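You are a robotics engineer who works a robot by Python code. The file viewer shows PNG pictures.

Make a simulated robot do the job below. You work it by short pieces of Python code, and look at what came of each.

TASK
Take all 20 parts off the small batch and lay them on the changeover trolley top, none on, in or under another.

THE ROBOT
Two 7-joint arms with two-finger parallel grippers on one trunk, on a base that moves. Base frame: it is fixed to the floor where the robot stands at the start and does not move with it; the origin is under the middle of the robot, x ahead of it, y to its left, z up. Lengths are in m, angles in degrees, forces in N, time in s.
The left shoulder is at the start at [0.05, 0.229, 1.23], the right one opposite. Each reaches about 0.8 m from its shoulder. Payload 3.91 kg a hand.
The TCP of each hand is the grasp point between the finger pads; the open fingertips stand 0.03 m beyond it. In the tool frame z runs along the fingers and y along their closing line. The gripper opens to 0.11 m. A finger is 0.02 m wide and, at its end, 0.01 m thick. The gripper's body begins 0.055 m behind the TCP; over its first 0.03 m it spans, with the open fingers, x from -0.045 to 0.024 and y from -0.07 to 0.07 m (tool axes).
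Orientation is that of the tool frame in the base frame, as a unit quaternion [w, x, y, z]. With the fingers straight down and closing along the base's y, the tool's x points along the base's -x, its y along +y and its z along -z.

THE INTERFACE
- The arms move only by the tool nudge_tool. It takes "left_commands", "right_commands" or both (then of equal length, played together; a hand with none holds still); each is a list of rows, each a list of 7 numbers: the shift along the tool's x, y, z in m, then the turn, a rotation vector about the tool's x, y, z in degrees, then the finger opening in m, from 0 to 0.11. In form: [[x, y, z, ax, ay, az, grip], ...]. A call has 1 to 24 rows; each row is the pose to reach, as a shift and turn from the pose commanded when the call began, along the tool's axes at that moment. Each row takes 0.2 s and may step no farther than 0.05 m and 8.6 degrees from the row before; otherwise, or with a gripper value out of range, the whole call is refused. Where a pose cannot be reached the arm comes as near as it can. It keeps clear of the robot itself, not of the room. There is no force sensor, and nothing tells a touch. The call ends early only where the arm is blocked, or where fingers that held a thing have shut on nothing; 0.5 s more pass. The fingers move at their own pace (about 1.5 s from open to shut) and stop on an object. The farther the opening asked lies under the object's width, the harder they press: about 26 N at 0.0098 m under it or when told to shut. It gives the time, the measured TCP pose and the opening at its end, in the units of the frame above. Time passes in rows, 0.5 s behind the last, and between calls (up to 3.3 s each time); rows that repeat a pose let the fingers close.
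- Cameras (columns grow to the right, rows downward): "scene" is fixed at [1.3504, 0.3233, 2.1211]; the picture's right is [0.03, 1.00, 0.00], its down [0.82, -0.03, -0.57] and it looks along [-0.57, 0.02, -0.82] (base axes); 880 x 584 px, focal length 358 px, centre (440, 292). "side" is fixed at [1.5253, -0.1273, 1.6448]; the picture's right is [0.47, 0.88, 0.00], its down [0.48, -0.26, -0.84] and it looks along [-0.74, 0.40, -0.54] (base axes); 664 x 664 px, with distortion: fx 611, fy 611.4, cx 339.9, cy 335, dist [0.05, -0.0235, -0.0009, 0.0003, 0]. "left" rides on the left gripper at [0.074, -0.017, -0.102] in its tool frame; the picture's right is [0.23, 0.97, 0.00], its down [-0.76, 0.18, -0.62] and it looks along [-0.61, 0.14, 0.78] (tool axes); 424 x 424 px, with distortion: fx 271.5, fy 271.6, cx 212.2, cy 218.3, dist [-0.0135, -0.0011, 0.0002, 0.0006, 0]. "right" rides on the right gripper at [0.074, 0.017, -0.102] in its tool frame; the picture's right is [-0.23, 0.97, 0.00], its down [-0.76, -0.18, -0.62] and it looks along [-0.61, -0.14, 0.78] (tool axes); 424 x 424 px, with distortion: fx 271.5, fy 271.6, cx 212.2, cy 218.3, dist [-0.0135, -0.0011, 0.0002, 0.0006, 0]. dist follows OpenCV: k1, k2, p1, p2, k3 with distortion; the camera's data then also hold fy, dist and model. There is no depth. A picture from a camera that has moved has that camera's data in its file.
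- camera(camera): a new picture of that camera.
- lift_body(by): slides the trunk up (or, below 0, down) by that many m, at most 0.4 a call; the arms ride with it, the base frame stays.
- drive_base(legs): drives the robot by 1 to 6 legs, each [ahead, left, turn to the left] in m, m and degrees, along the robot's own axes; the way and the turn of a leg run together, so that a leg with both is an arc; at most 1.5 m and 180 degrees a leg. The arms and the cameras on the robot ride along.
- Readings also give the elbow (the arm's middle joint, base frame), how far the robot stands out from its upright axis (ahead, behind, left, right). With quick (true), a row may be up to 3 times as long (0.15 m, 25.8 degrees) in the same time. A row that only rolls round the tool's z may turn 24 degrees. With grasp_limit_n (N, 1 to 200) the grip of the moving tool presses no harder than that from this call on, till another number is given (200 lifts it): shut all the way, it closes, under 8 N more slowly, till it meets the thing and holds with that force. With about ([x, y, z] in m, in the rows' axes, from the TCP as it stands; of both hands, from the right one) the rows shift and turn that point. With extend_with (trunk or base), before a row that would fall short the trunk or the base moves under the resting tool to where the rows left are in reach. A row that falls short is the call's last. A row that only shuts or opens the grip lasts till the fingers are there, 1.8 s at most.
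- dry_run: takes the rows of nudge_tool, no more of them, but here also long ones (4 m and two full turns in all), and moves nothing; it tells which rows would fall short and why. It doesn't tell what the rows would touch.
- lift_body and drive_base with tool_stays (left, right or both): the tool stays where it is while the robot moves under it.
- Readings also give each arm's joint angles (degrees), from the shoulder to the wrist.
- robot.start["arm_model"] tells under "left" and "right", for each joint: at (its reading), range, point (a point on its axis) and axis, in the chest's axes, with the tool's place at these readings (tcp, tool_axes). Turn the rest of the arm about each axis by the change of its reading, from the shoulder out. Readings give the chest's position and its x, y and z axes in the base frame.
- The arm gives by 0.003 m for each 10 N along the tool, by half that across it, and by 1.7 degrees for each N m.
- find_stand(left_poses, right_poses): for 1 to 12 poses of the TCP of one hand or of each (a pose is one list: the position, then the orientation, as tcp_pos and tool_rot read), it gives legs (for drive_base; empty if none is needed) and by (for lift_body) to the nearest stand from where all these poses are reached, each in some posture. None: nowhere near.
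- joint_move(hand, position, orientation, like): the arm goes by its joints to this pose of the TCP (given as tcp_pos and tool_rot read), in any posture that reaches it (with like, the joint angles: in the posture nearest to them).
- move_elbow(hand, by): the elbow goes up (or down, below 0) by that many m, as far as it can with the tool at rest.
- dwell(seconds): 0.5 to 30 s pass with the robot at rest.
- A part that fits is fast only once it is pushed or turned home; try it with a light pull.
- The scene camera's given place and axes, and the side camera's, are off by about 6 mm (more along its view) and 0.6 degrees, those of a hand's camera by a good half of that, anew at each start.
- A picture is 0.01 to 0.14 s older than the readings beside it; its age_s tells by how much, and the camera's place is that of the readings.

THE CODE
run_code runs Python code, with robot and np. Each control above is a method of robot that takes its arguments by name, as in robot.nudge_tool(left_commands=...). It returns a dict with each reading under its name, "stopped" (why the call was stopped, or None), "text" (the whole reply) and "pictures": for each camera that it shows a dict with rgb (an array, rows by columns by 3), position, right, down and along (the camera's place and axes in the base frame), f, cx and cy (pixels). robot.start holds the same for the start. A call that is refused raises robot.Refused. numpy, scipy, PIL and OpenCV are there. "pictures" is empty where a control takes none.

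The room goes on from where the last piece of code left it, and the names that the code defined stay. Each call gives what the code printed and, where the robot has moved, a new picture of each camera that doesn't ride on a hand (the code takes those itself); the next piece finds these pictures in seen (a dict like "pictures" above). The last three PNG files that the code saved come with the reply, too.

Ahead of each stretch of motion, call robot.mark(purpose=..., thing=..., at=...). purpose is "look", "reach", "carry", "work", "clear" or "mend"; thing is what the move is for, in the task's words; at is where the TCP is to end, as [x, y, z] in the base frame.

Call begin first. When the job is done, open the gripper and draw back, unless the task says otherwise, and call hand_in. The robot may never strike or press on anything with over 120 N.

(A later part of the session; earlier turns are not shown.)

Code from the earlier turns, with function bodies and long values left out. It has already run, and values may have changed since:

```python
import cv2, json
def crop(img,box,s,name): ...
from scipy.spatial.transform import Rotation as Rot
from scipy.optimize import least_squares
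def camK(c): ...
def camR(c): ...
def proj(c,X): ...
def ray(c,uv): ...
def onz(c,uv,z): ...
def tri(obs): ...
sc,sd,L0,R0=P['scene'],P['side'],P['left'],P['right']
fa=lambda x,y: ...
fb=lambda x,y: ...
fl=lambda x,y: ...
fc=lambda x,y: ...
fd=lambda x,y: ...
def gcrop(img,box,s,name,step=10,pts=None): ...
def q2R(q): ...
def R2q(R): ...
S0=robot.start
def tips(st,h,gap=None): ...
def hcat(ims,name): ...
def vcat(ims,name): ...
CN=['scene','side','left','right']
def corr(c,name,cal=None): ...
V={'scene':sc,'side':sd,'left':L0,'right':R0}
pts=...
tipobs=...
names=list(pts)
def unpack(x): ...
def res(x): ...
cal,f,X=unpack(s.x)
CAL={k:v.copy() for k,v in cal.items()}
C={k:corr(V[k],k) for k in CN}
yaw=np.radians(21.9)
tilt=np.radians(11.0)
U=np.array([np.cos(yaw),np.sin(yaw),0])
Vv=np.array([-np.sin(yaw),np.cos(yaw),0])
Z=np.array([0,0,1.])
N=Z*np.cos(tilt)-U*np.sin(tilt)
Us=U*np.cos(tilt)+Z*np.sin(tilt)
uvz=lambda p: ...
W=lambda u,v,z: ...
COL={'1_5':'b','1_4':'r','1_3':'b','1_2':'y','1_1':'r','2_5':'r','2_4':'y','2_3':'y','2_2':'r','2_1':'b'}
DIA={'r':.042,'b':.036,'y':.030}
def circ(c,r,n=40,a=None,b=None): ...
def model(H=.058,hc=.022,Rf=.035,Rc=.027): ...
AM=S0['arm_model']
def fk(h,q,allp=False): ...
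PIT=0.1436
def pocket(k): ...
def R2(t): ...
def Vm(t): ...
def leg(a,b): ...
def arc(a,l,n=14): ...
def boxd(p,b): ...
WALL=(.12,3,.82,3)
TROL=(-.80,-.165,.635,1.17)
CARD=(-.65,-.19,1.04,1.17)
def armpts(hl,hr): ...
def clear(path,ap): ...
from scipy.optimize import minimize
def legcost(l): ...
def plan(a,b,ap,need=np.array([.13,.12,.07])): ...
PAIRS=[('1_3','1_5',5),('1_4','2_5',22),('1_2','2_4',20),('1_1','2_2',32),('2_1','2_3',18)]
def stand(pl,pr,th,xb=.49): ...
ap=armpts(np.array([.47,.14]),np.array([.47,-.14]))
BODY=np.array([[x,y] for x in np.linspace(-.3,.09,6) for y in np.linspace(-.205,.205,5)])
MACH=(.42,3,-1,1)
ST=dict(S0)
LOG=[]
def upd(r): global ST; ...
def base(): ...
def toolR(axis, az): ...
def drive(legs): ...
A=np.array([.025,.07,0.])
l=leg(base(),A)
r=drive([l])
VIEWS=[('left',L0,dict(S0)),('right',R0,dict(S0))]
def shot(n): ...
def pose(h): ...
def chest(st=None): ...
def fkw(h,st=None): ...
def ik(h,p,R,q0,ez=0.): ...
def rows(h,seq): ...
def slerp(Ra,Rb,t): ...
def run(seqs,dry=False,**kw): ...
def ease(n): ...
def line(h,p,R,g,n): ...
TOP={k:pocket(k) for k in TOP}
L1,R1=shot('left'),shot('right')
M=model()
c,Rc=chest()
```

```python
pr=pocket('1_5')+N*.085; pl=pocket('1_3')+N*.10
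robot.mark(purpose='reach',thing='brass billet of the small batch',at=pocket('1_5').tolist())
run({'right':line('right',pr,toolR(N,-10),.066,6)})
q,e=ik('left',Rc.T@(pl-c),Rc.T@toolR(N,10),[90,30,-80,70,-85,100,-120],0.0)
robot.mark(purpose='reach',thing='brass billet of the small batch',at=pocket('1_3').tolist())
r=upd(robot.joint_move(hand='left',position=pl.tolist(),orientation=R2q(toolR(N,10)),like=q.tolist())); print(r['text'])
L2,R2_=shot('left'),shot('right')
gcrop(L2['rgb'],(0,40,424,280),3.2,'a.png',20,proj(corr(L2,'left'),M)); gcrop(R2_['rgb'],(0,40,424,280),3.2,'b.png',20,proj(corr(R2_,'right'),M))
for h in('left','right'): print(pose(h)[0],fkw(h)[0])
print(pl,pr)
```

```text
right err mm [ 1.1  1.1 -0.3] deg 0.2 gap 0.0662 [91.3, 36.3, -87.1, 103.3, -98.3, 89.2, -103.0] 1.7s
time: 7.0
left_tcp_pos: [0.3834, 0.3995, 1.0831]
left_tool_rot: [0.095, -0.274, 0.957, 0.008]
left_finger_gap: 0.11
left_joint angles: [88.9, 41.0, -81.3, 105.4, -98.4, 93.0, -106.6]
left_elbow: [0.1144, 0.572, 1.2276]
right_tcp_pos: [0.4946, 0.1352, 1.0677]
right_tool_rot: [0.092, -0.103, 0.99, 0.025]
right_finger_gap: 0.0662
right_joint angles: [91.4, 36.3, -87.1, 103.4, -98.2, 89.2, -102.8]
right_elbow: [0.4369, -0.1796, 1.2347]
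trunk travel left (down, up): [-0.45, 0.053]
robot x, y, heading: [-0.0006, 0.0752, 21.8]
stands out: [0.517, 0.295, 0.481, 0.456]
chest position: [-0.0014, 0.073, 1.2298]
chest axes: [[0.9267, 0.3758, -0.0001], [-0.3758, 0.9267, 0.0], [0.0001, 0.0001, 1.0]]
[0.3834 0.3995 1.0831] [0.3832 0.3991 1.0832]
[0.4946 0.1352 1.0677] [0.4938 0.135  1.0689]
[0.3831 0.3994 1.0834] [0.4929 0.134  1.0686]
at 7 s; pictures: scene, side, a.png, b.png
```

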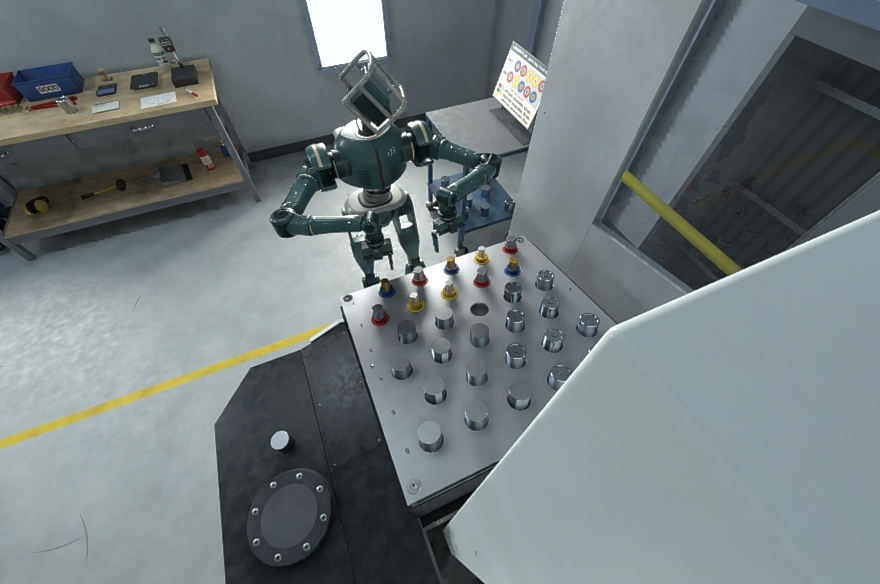

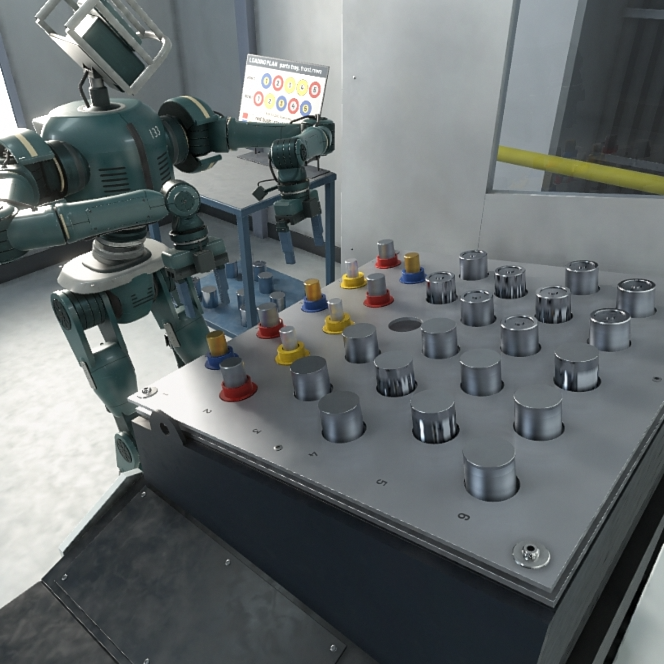

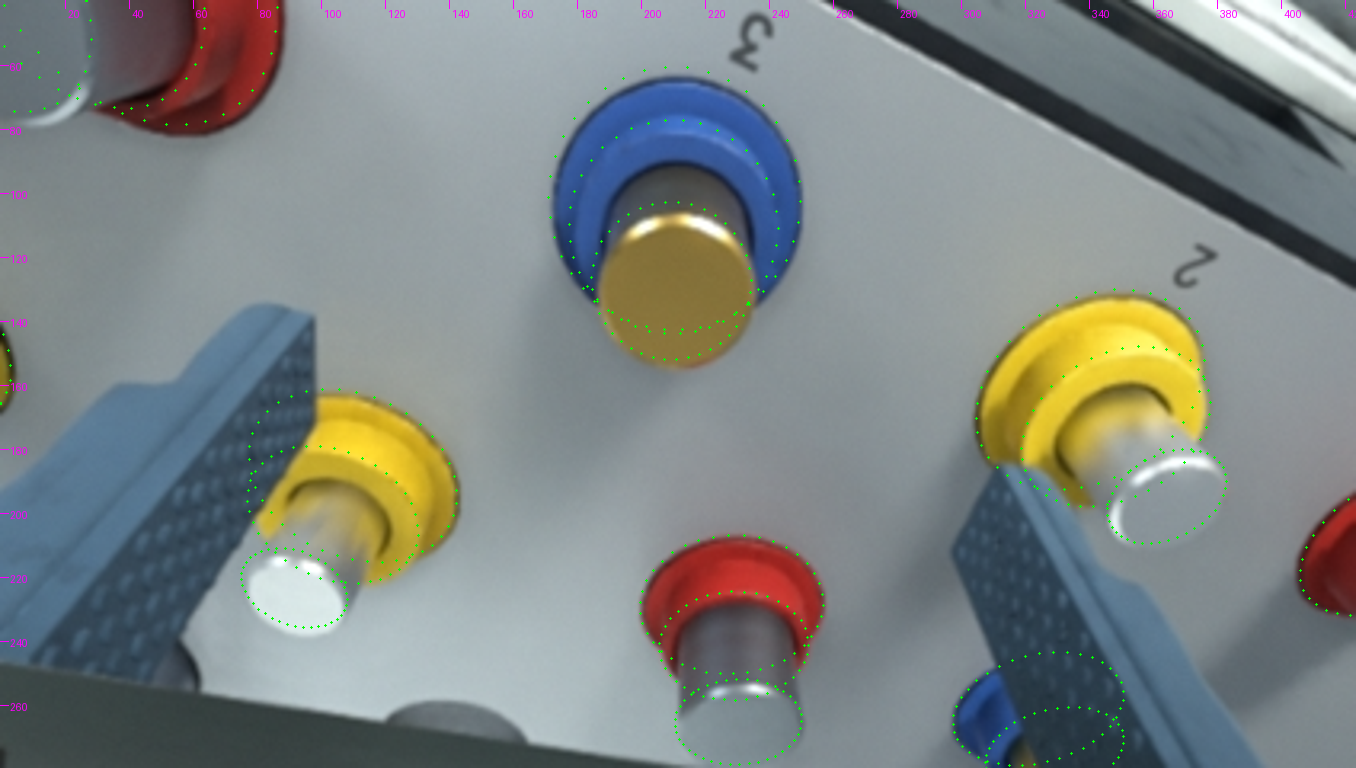

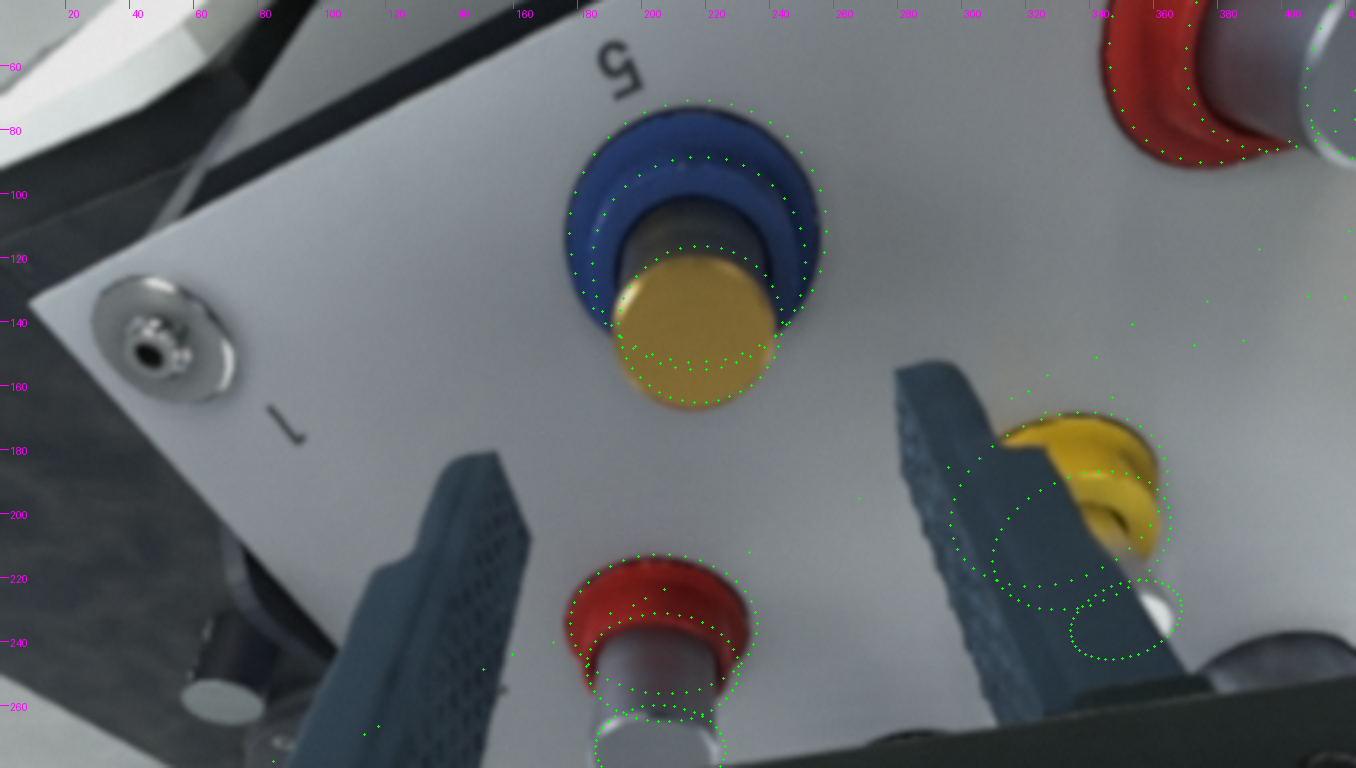

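```python
from scipy.ndimage import map_coordinates
CAMP={'left':np.array([.074,-.017,-.102]),'right':np.array([.074,.017,-.102])}
def orth(M):
    u,_,v=np.linalg.svd(M); return u@v
CAMR={'left':orth(np.array([[.2273,.9738,0],[-.7622,.1778,-.6224],[-.6061,.1416,.7827]])),'right':orth(np.array([[-.2273,.9738,0],[-.7622,-.1778,-.6224],[-.6061,-.1416,.7827]]))}
def best(h,st,c=None):
    ps=[np.array(st[h+'_tcp_pos'])]; Rs=[q2R(st[h+'_tool_rot'])]; w=[1.]
    p,R=fkw(h,st); ps.append(p); Rs.append(R); w.append(.6)
    if c is not None:
        R=camR(c).T@CAMR[h]; Rs.append(R); ps.append(c['position']-R@CAMP[h]); w.append(1.)
    w=np.array(w)/sum(w)
    return sum(a*b for a,b in zip(w,ps)),orth(sum(a*b for a,b in zip(w,Rs)))
def hcam(h,c,st):
    p,R=best(h,st,c); o=dict(c); o['position']=p+R@CAMP[h]; o['right'],o['down'],o['along']=CAMR[h]@R.T; return o
def samp(img,xy): return np.stack([map_coordinates(img[...,i].astype(float),[xy[:,1],xy[:,0]],order=1,mode='nearest') for i in range(3)],1)
def iscol(v,col):
    r,g,b=v+1
    return {'r':r>1.8*g and r>1.8*b,'y':r>1.9*b and g>1.6*b and r>110,'b':b>1.9*r and b>1.45*g}[col]
def isgrey(v): return v.max()/(v.min()+1)<1.22 and v.mean()>70
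def hits(o,d,ctr,r,h0,h1):
    a=o+d*((ctr+N*h0-o)@N)/(d@N)-(ctr+N*h0); b=o+d*((ctr+N*h1-o)@N)/(d@N)-(ctr+N*h1)
    t=np.clip(-a@(b-a)/((b-a)@(b-a)+1e-12),0,1); return np.linalg.norm(a+t*(b-a))<r
def flange_edges(c,k,wid=5,billet=True):
    ctr=pocket(k)-N*.058; out=[]; o=c['position']
    if (ctr-o)@c['along']<.6*np.linalg.norm(ctr-o): return out
    Xs=circ(ctr,.035,48); a=proj(c,Xs); tg=np.roll(a,-1,0)-np.roll(a,1,0); cc=proj(c,ctr)[0]
    for Xi,p,t in zip(Xs,a,tg):
        d=(Xi-o)/np.linalg.norm(Xi-o)
        if hits(o,d,ctr,.030,.004,.023) or (billet and hits(o,d,ctr,DIA[COL[k]]/2+.004,0,.06)): continue
        if min(p)<8 or p[0]>c['rgb'].shape[1]-8 or p[1]>c['rgb'].shape[0]-8: continue
        n=np.array([t[1],-t[0]]); n/=np.linalg.norm(n); n*=np.sign(n@(p-cc))
        s=np.arange(-wid,wid+.01,.25); v=samp(c['rgb'],p+np.outer(s,n))
        if not(iscol(v[0],COL[k]) and isgrey(v[-1])): continue
        dist=np.linalg.norm(v-v[-1],axis=1); i=np.where(dist>.5*dist.max())[0][-1]
        if i>=len(s)-5: continue
        out.append(p+n*(s[i]+.25*(dist[i]-.5*dist.max())/(dist[i]-dist[i+1])))
    return out
BV=[('scene',sc),('side',sd)]+[(h,hcam(h,c_,st)) for h,c_,st in VIEWS]
E=[]
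for i,(h,c_) in enumerate(BV):
    for k in TOP:
        e=flange_edges(corr(c_,h),k,2.5 if i<2 else (4 if i<6 else 6))
        if len(e)>3:
            K,d=camK(c_); u=cv2.undistortPoints(np.array([e]),K,d).reshape(-1,2); E.append((i,k,np.c_[u,np.ones(len(u))]))
print([(i,k,len(e)) for i,k,e in E])
vi={'scene':0,'side':1,'left':2,'right':3}
TO=[(vi[cn],n[1:],uv) for n in names[:10] for cn,uv in pts[n].items() if cn!='right']
g=lambda x,y:(x/3.2-.5,40+y/3.2-.5)
TO+=[(6,'1_3',g(677,292)),(6,'1_2',g(1168,501)),(6,'2_3',g(296,595)),(6,'2_2',g(739,724.5)),(7,'1_5',g(694.5,333))]
FO=[(vi[cn],j,uv) for j,n in enumerate(names[10:]) for cn,uv in pts[n].items()]+[(7,1,g(29,302)),(7,2,g(288,426))]
def up2(x):
    return {k:x[6*i:6*i+6] for i,k in enumerate(CN)},x[24:27],x[27:38],x[38:50].reshape(4,3),x[50:].reshape(-1,6)
def geo(t):
    yw,tl=t[0],t[1]; U_=np.array([np.cos(yw),np.sin(yw),0]); V_=np.array([-np.sin(yw),np.cos(yw),0])
    N_=Z*np.cos(tl)-U_*np.sin(tl); S_=U_*np.cos(tl)+Z*np.sin(tl)
    G={k:(t[2] if k[0]=='1' else t[3])*S_+(t[4]-(0 if k[0]=='1' else t[5])+(3-int(k[2]))*t[6])*V_+t[7]*N_ for k in TOP}
    return U_,V_,N_,S_,G
def res2(x):
    cal,f,t,Xf,dv=up2(x); U_,V_,N_,S_,G=geo(t); r=[]
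    Cs=[corr(c_,h,{h:cal[h]+(dv[i-2] if i>1 else 0)}) for i,(h,c_) in enumerate(BV)]
    for i,k,e in E:
        c_=Cs[i]; d=e@camR(c_); o=c_['position']; rr=[]
        for hh in(0,.002):
            ct=G[k]+N_*hh; rr.append(np.linalg.norm(o+d*(((ct-o)@N_)/(d@N_))[:,None]-ct,axis=1))
        r+=list((np.minimum(*rr)-t[8])*c_['f']/((G[k]-o)@c_['along'])/1.0)
    for i,k,uv in TO: r+=list((proj(Cs[i],G[k]+N_*t[9]+S_*t[10])[0]-uv)/(.5 if i<2 else 1.))
    for i,j,uv in FO: r+=list((proj(Cs[i],Xf[j])[0]-uv)/.6)
    for k,h,sy,sx,uv in tipobs:
        p,R=best(h,S0,V[h]); c_=Cs[vi[k]] if vi[k]<2 else corr(BV[vi[k]][1],k,cal)
        r+=list((proj(c_,p+R@np.array([sx*f[0],sy*f[1],f[2]]))[0]-uv)/0.6)
    for k in CN:
        s=1 if k in('scene','side') else .6
        r+=list(cal[k][:3]/(np.array([.005,.005,.008])*s))+list(cal[k][3:]/np.radians(.5*s))
    r+=list((f-[.01,.056,.03])/[.001,.002,.001])+list((dv/np.r_[[.0005]*3,[.001]*3]).ravel())
    return np.array(r)
x0=np.r_[np.concatenate([CAL[k] for k in CN]),f,yaw,tilt,.7019,.8284,.2277,.0657,PIT,.809,.035,.058,0,X[10:].ravel(),np.zeros(6*len(VIEWS))]
s2=least_squares(res2,x0,loss='soft_l1',x_scale=.01,max_nfev=30)
cal,f2,t,Xf,dv=up2(s2.x); print(np.sqrt(np.mean(s2.fun**2)),f2,np.degrees(t[:2]),t[2:]); print(dv*1000)
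for k in CN: print(k,cal[k][:3]*1000,np.degrees(cal[k][3:]))
U_,V_,N_,S_,G=geo(t)
for k in TOP: print(k,np.round(1000*uvz(G[k]+N_*t[9]+S_*t[10]-TOP[k]),1))
print(Xf@N_)
```

```text
[(0, '1_5', 20), (0, '1_4', 11), (0, '1_2', 21), (0, '1_1', 32), (0, '2_5', 31), (0, '2_4', 13), (0, '2_3', 15), (0, '2_2', 31), (0, '2_1', 32), (1, '1_5', 11), (1, '1_4', 13), (1, '1_3', 14), (1, '1_2', 23), (1, '1_1', 31), (1, '2_5', 19), (1, '2_4', 20), (1, '2_3', 19), (1, '2_2', 32), (1, '2_1', 23), (2, '1_5', 18), (2, '1_4', 31), (2, '1_3', 31), (2, '1_2', 20), (2, '2_4', 9), (2, '2_3', 31), (2, '2_2', 20), (2, '2_1', 17), (3, '1_5', 20), (3, '2_5', 22), (4, '1_3', 18), (4, '1_2', 31), (4, '1_1', 31), (5, '1_5', 29), (5, '1_4', 31), (5, '1_3', 18), (5, '2_5', 21), (5, '2_4', 31), (5, '2_3', 30), (6, '1_4', 17), (6, '1_3', 30), (6, '1_2', 27), (6, '1_1', 12), (6, '2_3', 21), (6, '2_2', 30), (6, '2_1', 14), (7, '1_5', 28), (7, '1_4', 18), (7, '2_5', 30), (7, '2_4', 15)]
0.37937833793951026 [0.0096 0.0559 0.0296] [22.0667 10.9997] [ 0.7031  0.8303  0.2287  0.0668  0.1449  0.8062  0.0352  0.0606 -0.0005]
[[ 0.1753 -0.05    0.1436 -0.054  -0.4492 -0.1485]
 [-0.083  -0.0936  0.0656 -0.1414  0.196   0.0557]
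 [-0.156  -0.0281 -0.0658 -0.0224  0.3605 -0.1131]
 [ 0.0632  0.2919  0.0617  0.4342 -0.1298  0.1349]
 [ 0.0008 -0.0708  0.1171 -0.067  -0.0189  0.1391]
 [-0.0103 -0.0922 -0.1897 -0.1911 -0.1866  0.0563]]
scene [ 2.0284 -0.2705 -9.8329] [ 0.1441 -0.4392  0.312 ]
side [ 0.1152  2.0783 -7.952 ] [-0.1207 -0.2012 -0.0708]
left [ 2.1514 -0.8923  6.2922] [-0.1335 -0.249   0.1353]
right [-3.3042 -2.9882 -0.0046] [-0.041  -0.1133  0.2249]
1_5 [ 1.  -0.  -0.2]
1_4 [ 0.6  1.2 -0.2]
1_3 [ 0.2  2.5 -0.2]
1_2 [-0.3  3.8 -0.2]
1_1 [-0.7  5.  -0.2]
2_5 [ 1.9 -0.8 -0.1]
2_4 [ 1.5  0.5 -0.1]
2_3 [ 1.1  1.7 -0.1]
2_2 [ 0.6  3.  -0.1]
2_1 [ 0.2  4.3 -0.1]
[0.8092 0.8048 0.8073 0.8076]
at 7 s; pictures: none, as the robot has not moved
```

```python
CAL={k:v.copy() for k,v in cal.items()}
yaw,tilt=t[0],t[1]; U,Vv,N,Us,GRID=geo(t)
def pocket(k): return GRID[k]+N*.0606-Us*.0005
TOP={k:pocket(k) for k in GRID}
def pose(h): return best(h,ST)
def model(): return np.vstack([np.vstack([circ(pocket(k),DIA[COL[k]]/2),circ(p+N*.025,.027),circ(p+N*.001,.035)]) for k,p in GRID.items()])
M=model()
seqs={}
for h,k,az in(('left','1_3',10),('right','1_5',-10)):
    p0,Ra=pose(h); tg=pocket(k); R=toolR(N,az); h0=(p0-tg)@N; lat=p0-tg-h0*N
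    s_=[(tg+N*h0*(1-t_)+lat*max(0,1-2*t_),R,.056) for t_ in ease(5)]
    s_.append((tg,R,.024)); seqs[h]=s_
robot.mark(purpose='reach',thing='brass billets of the small batch',at=pocket('1_3').tolist())
r=run(seqs)
def look(ptsL=None,ptsR=None,name='a.png',box=(40,40,384,300),s=2.2):
    o={}
    for h in('left','right'): o[h]=corr(hcam(h,shot(h),ST),h)
    def pp(c,X):
        if X is None: return None
        d=X-c['position']; return proj(c,X[d@c['along']>.6*np.linalg.norm(d,axis=1)])
    hcat([gcrop(o['left']['rgb'],box,s,None,20,pp(o['left'],ptsL)),gcrop(o['right']['rgb'],box,s,None,20,pp(o['right'],ptsR if ptsR is not None else ptsL))],name)
    return o
o=look(M)
```

```text
left err mm [0.2 0.1 0.3] deg 0.3 gap 0.035 [79.4, 39.7, -86.6, 100.4, -108.2, 82.7, -108.3] 2.1s
  right err mm [-1.2 -0.6  0.5] deg 0.2 gap 0.0353 [83.2, 35.3, -91.6, 99.3, -106.5, 80.5, -104.2] 2.1s
at 9 s; pictures: scene, side, a.png
```

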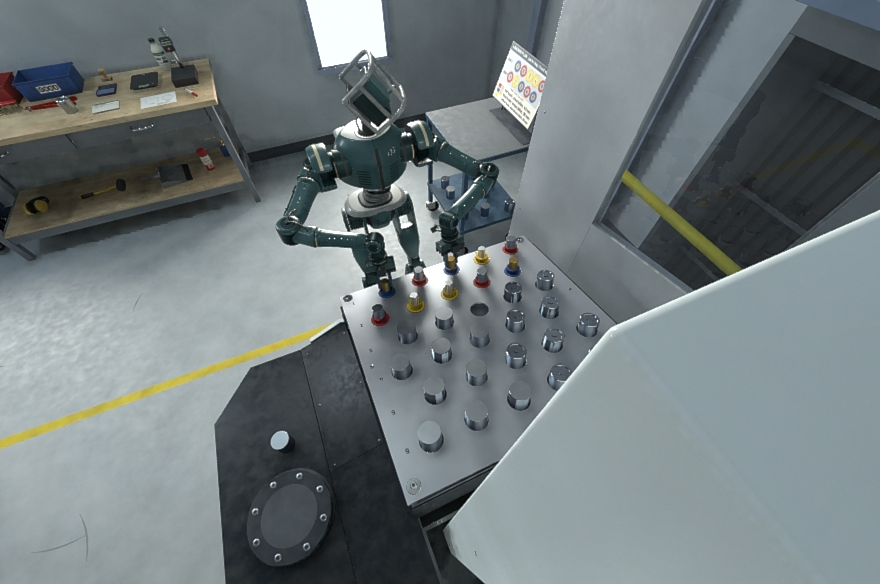

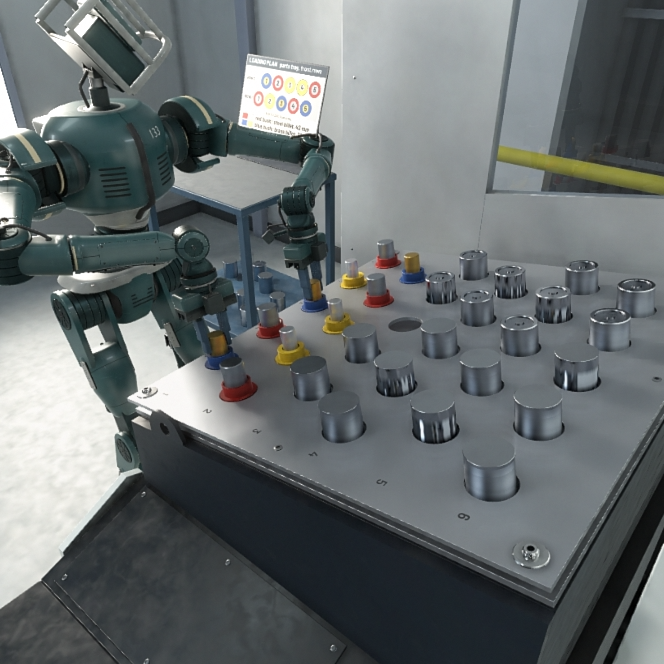

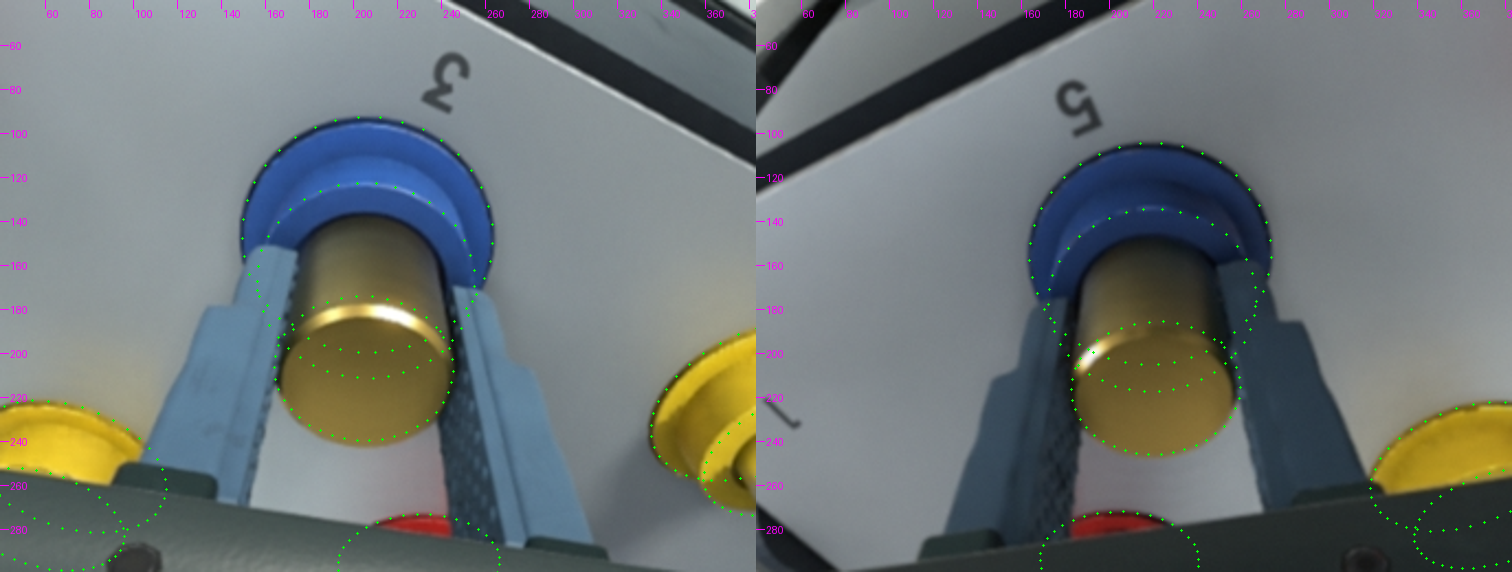

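```python
def bw(xb,yb,z,b=None):
    b=base() if b is None else b; q=b[:2]+R2(b[2])@[xb,yb]; return W(q[0],q[1],z)
SG={'left':1,'right':-1}
def bez(a,b,c,t): return (1-t)**2*a+2*t*(1-t)*b+t*t*c
def liftseq(h,g,ups,end,n):
    p0,Ra=pose(h); Rb=toolR(Z,np.degrees(base()[2])+10*SG[h])
    s_=[(p0+N*d,Ra,g) for d in ups]; a=s_[-1][0]; m=a+N*max(.0,(end[2]-a[2])*.75)
    return s_+[(bez(a,m,end,t_),slerp(Ra,Rb,t_),g) for t_ in np.arange(1,n+1)/n]
robot.mark(purpose='carry',thing='brass billets of the small batch',at=W(-.70,.925,.94).tolist())
r=run({h:liftseq(h,.024,[.008,.025,.048,.078],bw(.47,.135*SG[h],1.11),2) for h in SG})
o=look(M)
sd1=r['pictures'].get('side') or robot.camera(camera='side')['pictures']['side']
C={k:corr(V[k],k) for k in('scene','side')}
X_=np.vstack([np.vstack([circ(pose(h)[0]-Z*d,.018,30,U,Vv) for d in(0,.08)]) for h in SG])
gcrop(sd1['rgb'],(170,215,340,380),7,'b.png',10,proj(C['side'],X_))
print(r['pictures'].keys())
```

```text
left err mm [-0.8 -0.7  1. ] deg 0.5 gap 0.035 [91.5, 33.5, -79.2, 96.1, -87.6, 101.8, -107.4] 1.7s
  right err mm [1.  0.1 1.1] deg 0.4 gap 0.0353 [95.2, 34.8, -84.1, 96.2, -84.4, 98.3, -107.7] 1.7s
dict_keys([])
at 11 s; pictures: scene, side, a.png, b.png
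```

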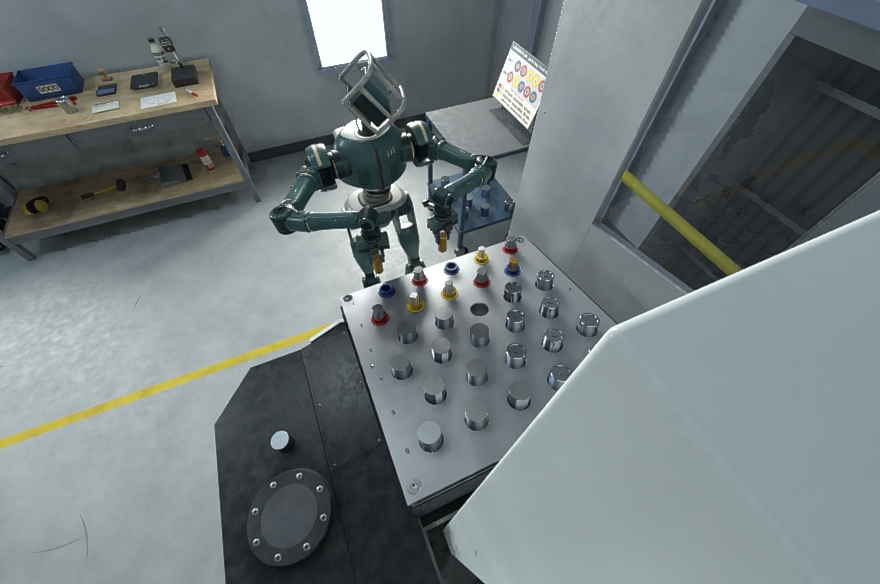

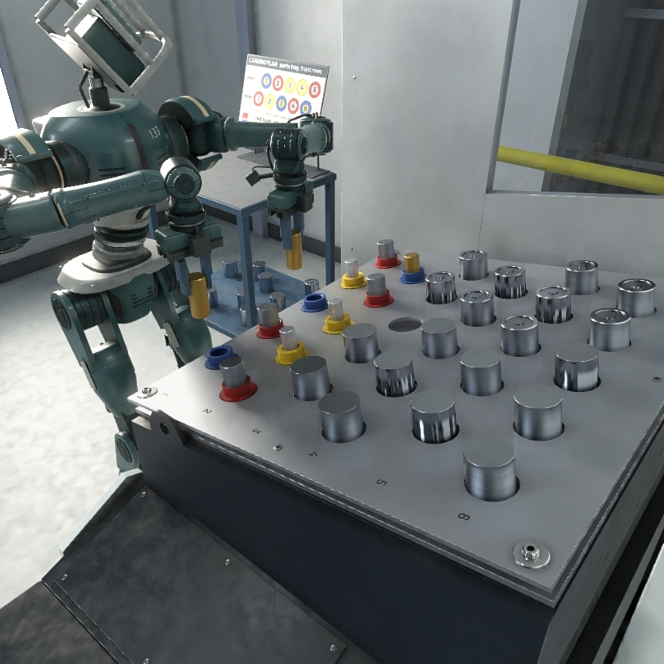

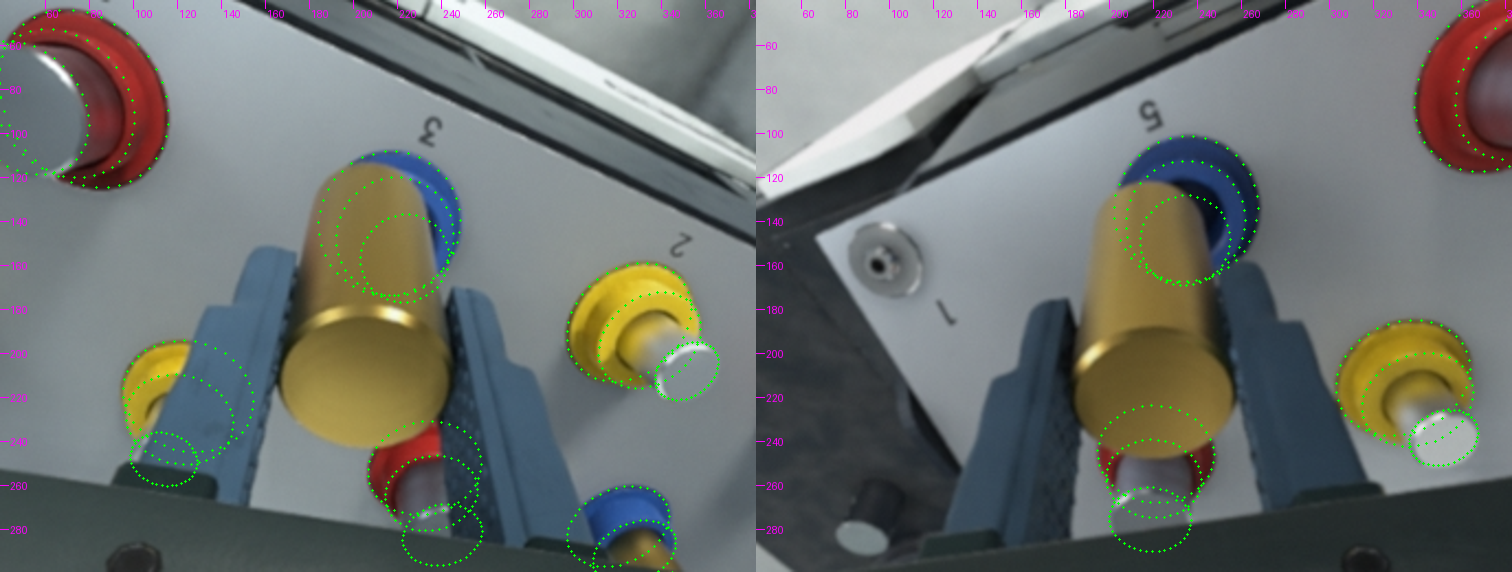

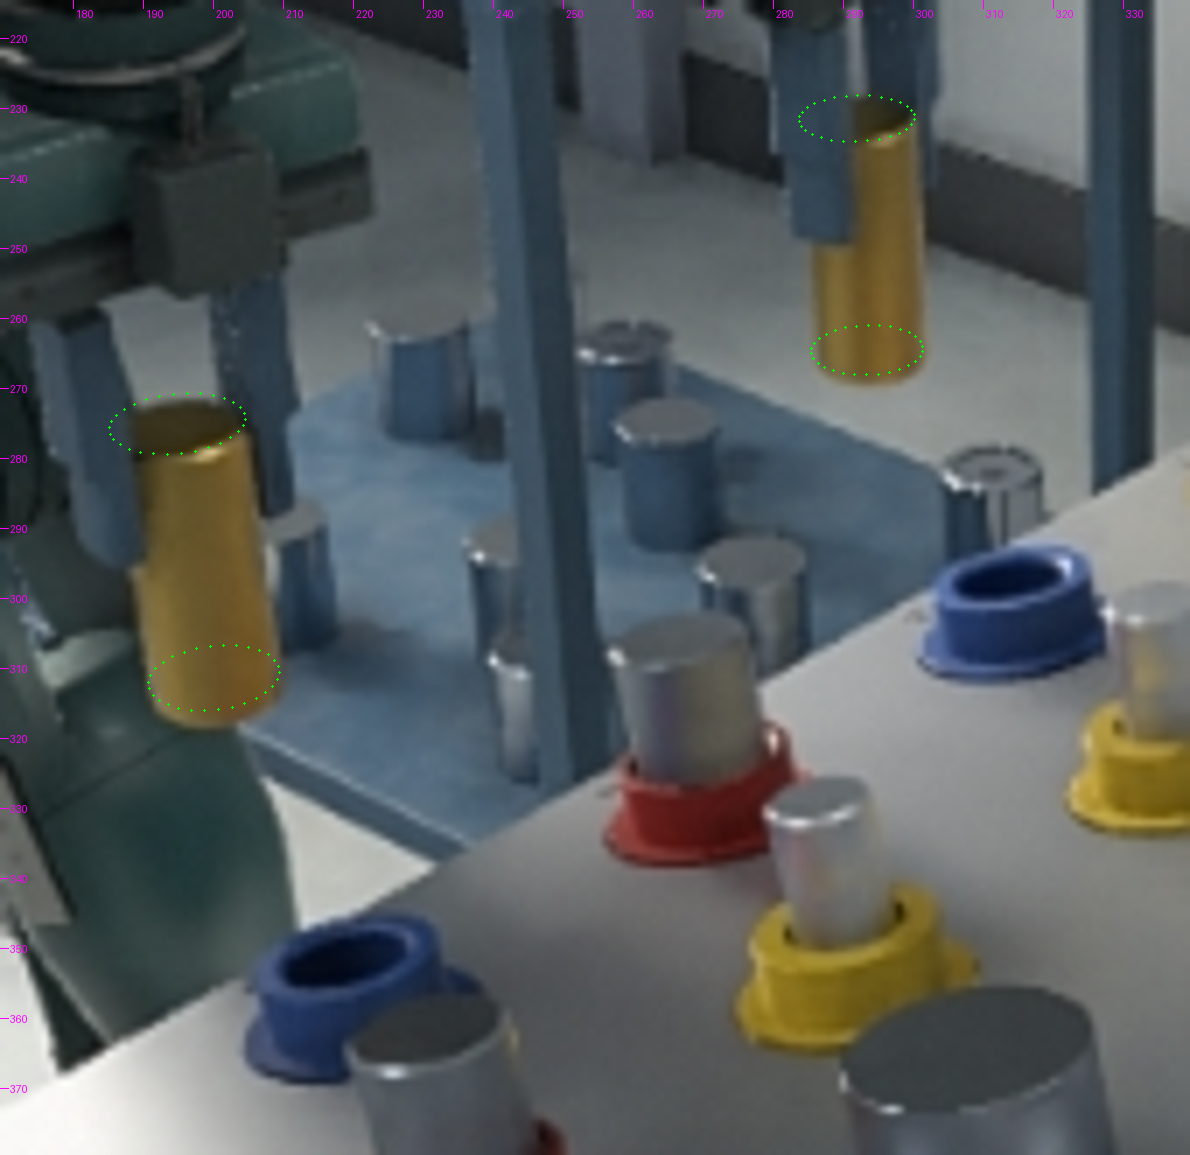

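```python
def tcam(h):
    o=dict(L0); o['position']=CAMP[h]; o['right'],o['down'],o['along']=CAMR[h]; return corr(o,h)
ex,ey=np.eye(3)[:2]
for h in SG: print(h,[(d,round(proj(tcam(h),circ(Z*d,.018,90,ex,ey))[:,1].min(),1)) for d in(.078,.08,.082,.084,.086)])
gcrop(sd1['rgb'],(150,40,350,240),5,'b.png',10)
for nm,a,b in(('near corner',fc(293,650),(240.5,209)),('foot',fc(553,563),fd(908,692)),('wall screw',fc(651,412),fd(1120,186))):
    p,e=tri([(C['scene'],a),(C['side'],b)]); print(nm,uvz(p),e)
print([uvz(onz(C['scene'],p,.86)) for p in(fc(117,417),fc(293,650))])
def hb(h):
    b=base(); return R2(b[2]).T@(uvz(pose(h)[0])[:2]-b[:2])
def goto(B,dry=False):
    ls,c_=plan(base(),np.array(B),armpts(hb('left'),hb('right')))
    print('legs',[np.round([l[0],l[1],np.degrees(l[2])],2).tolist() for l in ls],'clear',c_)
    assert c_.min()>.045
    if dry: return
    r=drive(ls)
    if r.get('stopped'): raise RuntimeError(r['text'])
    return r
r=goto([-.53,.38,np.pi/2]); print(r['text'])
TZ=.86
def trol():
    a=np.linspace(0,1,31)
    return np.array([W(-.772+.6*s,v,TZ) for s in a for v in(.643,1.045)]+[W(u,.643+.51*s,TZ) for s in a for u in(-.772,-.172)])
o=look(trol(),box=(0,0,424,320),s=2)
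```

```text
left [(0.078, np.float64(114.5)), (0.08, np.float64(113.5)), (0.082, np.float64(112.5)), (0.084, np.float64(111.6)), (0.086, np.float64(110.6))]
right [(0.078, np.float64(121.0)), (0.08, np.float64(119.9)), (0.082, np.float64(118.9)), (0.084, np.float64(117.9)), (0.086, np.float64(116.9))]
near corner [-0.1704  0.642   0.8632] [array([-0.4, -0.4]), array([0.8, 0.4])]
foot [-0.2052  1.0471  0.8609] [array([-0.4, -0.4]), array([0.7, 0.4])]
wall screw [0.1691 0.829  1.3002] [array([-0.2, -0.2]), array([0.3, 0.2])]
[array([-0.7643,  0.6492,  0.86  ]), array([-0.1706,  0.6446,  0.86  ])]
legs [[-0.23, 0.21, 42.75], [0.08, 0.34, 47.52]] clear [0.13   0.1534 0.0991]
STOPPED: stopped in leg 2: the robot was blocked (the scanner: something stands in the base's way); the commanded pose is now the measured one
drive 9.2s -> [-0.4467  0.3495] 78.5
Traceback (most recent call last):
  File "code17", line 20, in <module>
    r=goto([-.53,.38,np.pi/2]); print(r['text'])
  File "code17", line 18, in goto
    if r.get('stopped'): raise RuntimeError(r['text'])
                         ^^^^^^^^^^^^^^^^^^^^^^^^^^^^^
RuntimeError: time: 20.0
left_tcp_pos: [-0.7616, 0.5966, 1.1086]
left_tool_rot: [0.001, 0.82, -0.572, -0.002]
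left_finger_gap: 0.035
left_joint angles: [91.4, 33.7, -79.2, 96.3, -87.8, 101.6, -107.4]
left_elbow: [-0.9788, 0.4009, 1.2421]
right_tcp_pos: [-0.4962, 0.6451, 1.1089]
right_tool_rot: [0.003, 0.709, -0.705, 0.001]
right_finger_gap: 0.0353
right_joint angles: [95.1, 34.9, -84.1, 96.3, -84.5, 98.2, -107.7]
right_elbow: [-0.2185, 0.5373, 1.2549]
trunk travel left (down, up): [-0.449, 0.054]
robot x, y, heading: [-0.5459, 0.1542, 100.6]
stands out: [0.519, 0.295, 0.45, 0.453]
chest position: [-0.5446, 0.1579, 1.2295]
chest axes: [[-0.1814, 0.9834, -0.0011], [-0.9834, -0.1814, 0.0], [-0.0002, 0.0011, 1.0]]
stopped in leg 2: the robot was blocked (the scanner: something stands in the base's way); the commanded pose is now the measured one
at 20 s; pictures: scene, side, b.png
```

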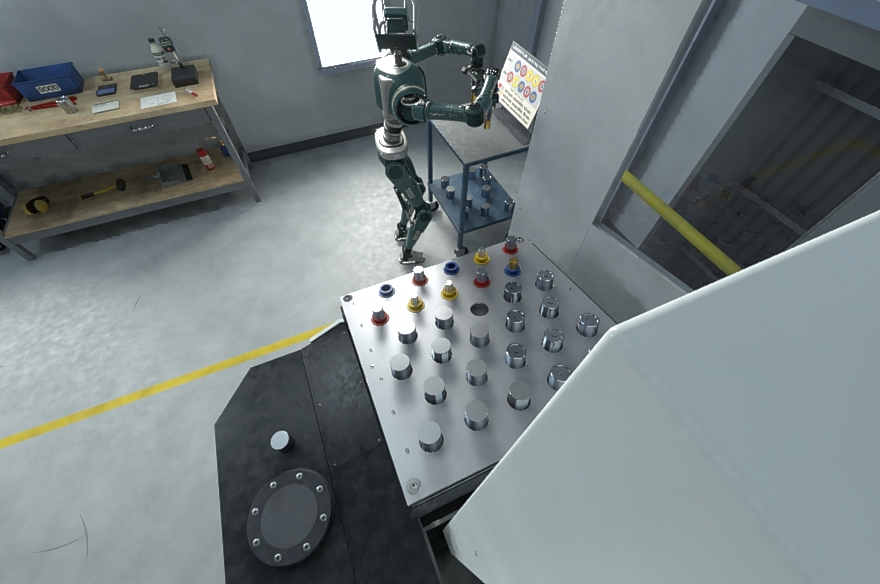

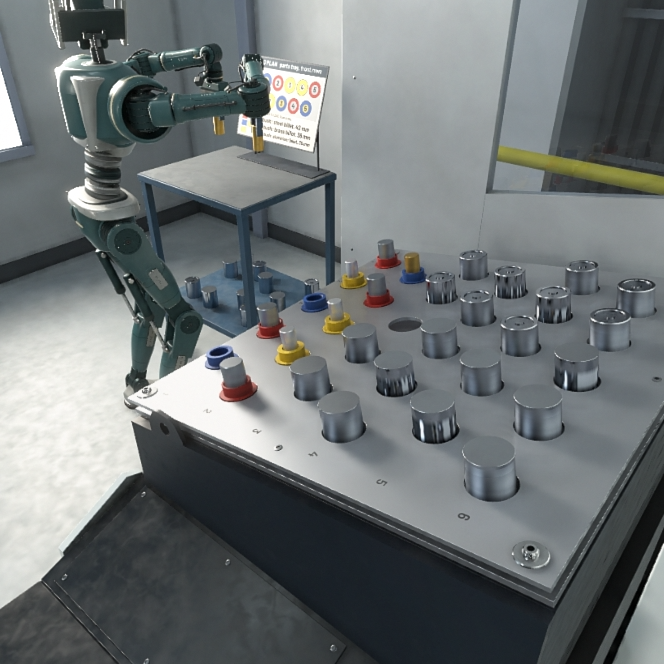

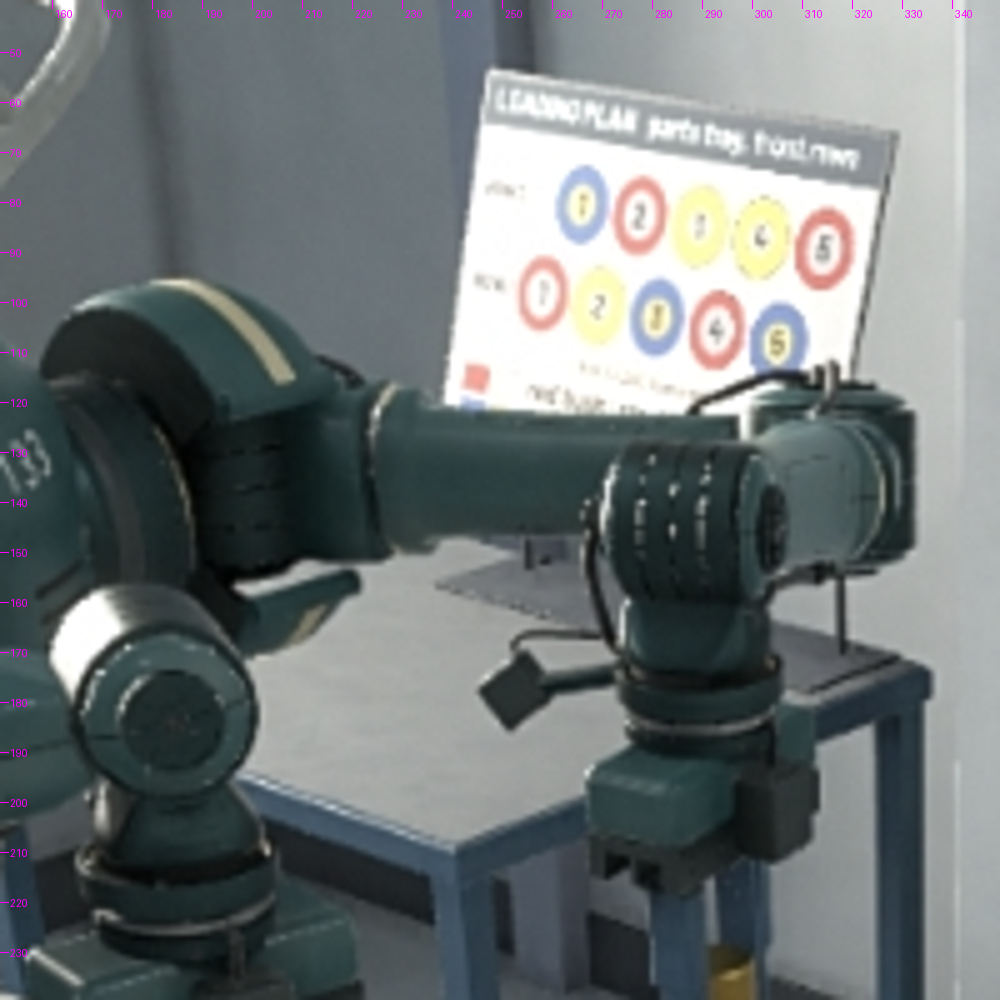

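```python
TZ=.86
def trol():
    a=np.linspace(0,1,31)
    return np.array([W(-.768+.6*s,v,TZ) for s in a for v in(.645,1.047)]+[W(u,.645+.51*s,TZ) for s in a for u in(-.768,-.168)])
o=look(trol(),box=(0,0,424,320),s=2)
sd2,sc2=seen['side'],seen['scene']
hcat([gcrop(sd2['rgb'],(125,130,345,400),3.6,None,20,proj(C['side'],trol())),gcrop(sc2['rgb'],(370,90,540,280),5,None,20,proj(C['scene'],trol()))],'b.png')
for box in((225,200,262,240),(300,160,340,200)):
    a=[cv2.cvtColor(i['rgb'][box[1]:box[3],box[0]:box[2]],cv2.COLOR_RGB2GRAY).astype(np.float32) for i in(sd,sd2)]
    print(cv2.phaseCorrelate(*a))
p,e=tri([(C['scene'],(431,214)),(C['side'],(201,323))]); b=base(); print('knee',R2(b[2]).T@(uvz(p)[:2]-b[:2]),p[2],e)
```

```text
((-0.20011825210692535, -0.05144050393751343), 0.9420163542032242)
((0.0004851098859006697, 0.06690280705137752), 0.99686767578125)
knee [ 0.1615 -0.1416] 0.44183606451510327 [array([0.6, 0.6]), array([-1.3, -0.7])]
at 20 s; pictures: a.png, b.png
```

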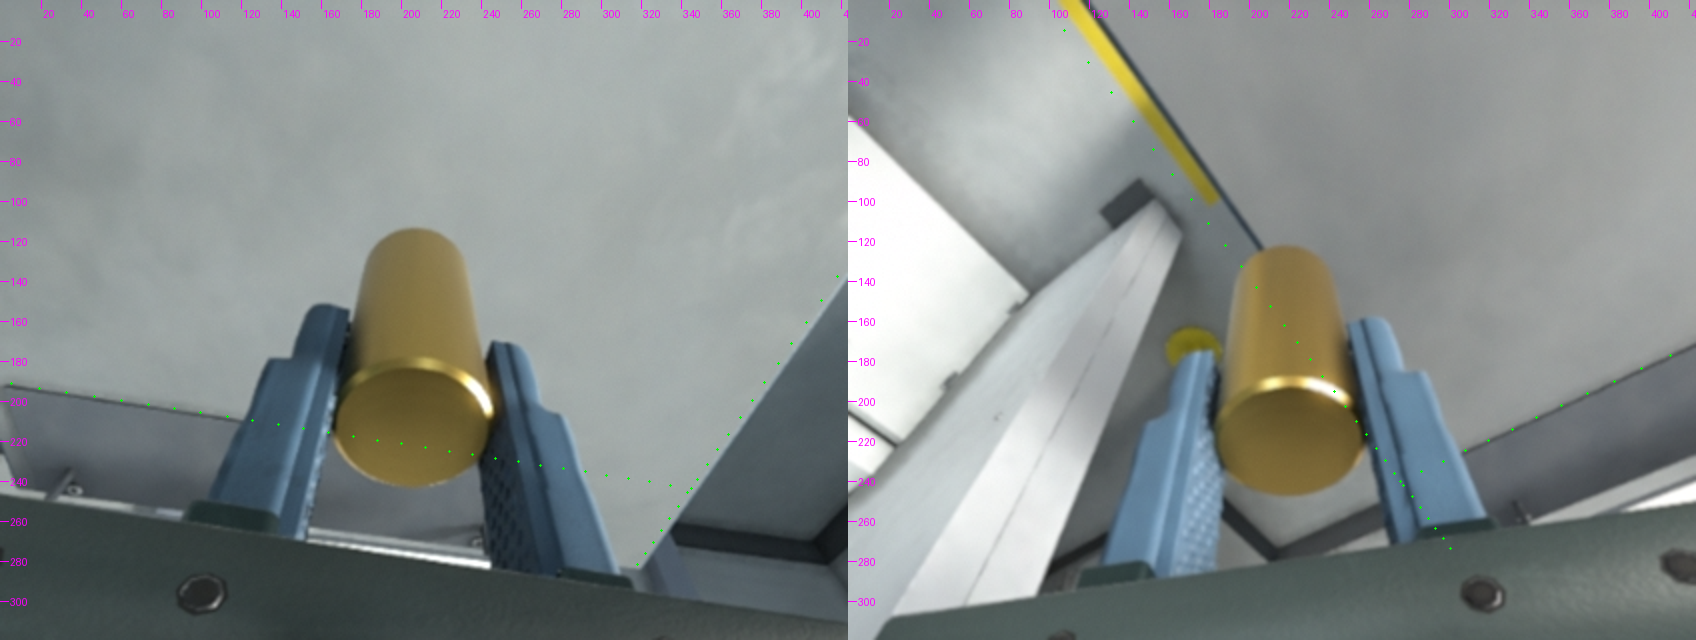

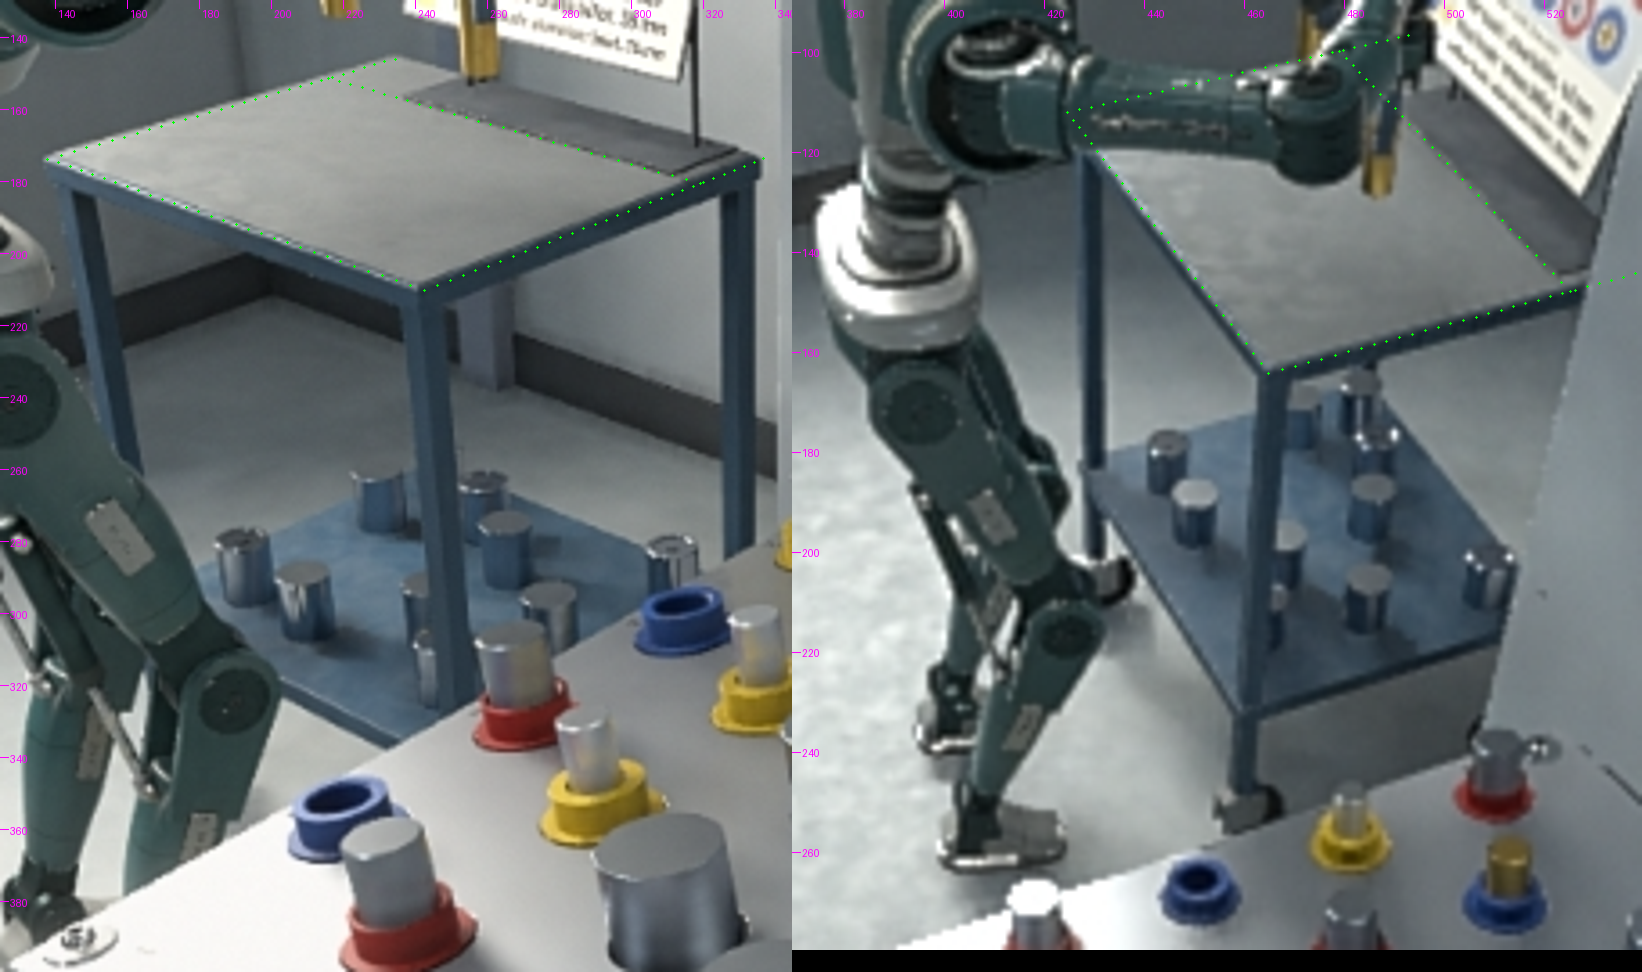

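```python
for nm,ob in(('foot corner',[(o['left'],(2,192.5)),(C['side'],(311,178)),(C['scene'],fc(553,563))]),('far corner',[(o['left'],(319.5,284)),(C['side'],(233.5,145))])):
    p,e=tri(ob); print(nm,uvz(p),e)
hcat([gcrop(o['right']['rgb'],(105,0,215,130),6,None,10),gcrop(sd2['rgb'],(230,160,340,220),10,None,10)],'a.png')
def edgepts(img,xs,y0,sl,w=4):
    out=[]
    for x in xs:
        yc=y0+sl*(x-xs[0]); s=np.arange(-w,w+.01,.1); v=samp(img,np.c_[np.full(len(s),x),yc+s])[:,0]
        m=(v[0]+v[-1])/2; i=np.where(np.sign(v-m)!=np.sign(v[0]-m))[0][0]; out.append((x,yc+s[i]-.05))
    return out
eS=edgepts(sd2['rgb'],list(range(250,305,8)),205.3,-.385,3)
eC=edgepts(sc2['rgb'],list(range(470,520,8)),162.3,-.275,2)
eR=edgepts(o['right']['rgb'],list(range(130,205,12)),14,1.45,4)
print(eR)
for z in(.856,.86,.864):
    print(z,[round(np.mean([uvz(onz(c_,p,z))[0] for p in e]),4) for c_,e in((C['side'],eS),(C['scene'],eC),(o['right'],eR))])
```

```text
foot corner [-0.2049  1.0471  0.8614] [array([ 0.5, -0.8]), array([0.9, 0.2]), array([-0.3, -0.4])]
far corner [-0.7698  1.1545  0.8644] [array([ 0.5, -0.5]), array([ 0.3, -0.2])]
[(130, np.float64(12.850000000000001)), (142, np.float64(29.15)), (154, np.float64(46.550000000000004)), (166, np.float64(63.24999999999999)), (178, np.float64(80.35)), (190, np.float64(97.95)), (202, np.float64(114.75))]
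0.856 [np.float64(-0.1924), np.float64(-0.1803), np.float64(-0.1872)]
0.86 [np.float64(-0.1845), np.float64(-0.1754), np.float64(-0.1881)]
0.864 [np.float64(-0.1766), np.float64(-0.1705), np.float64(-0.1889)]
at 20 s; pictures: a.png
```

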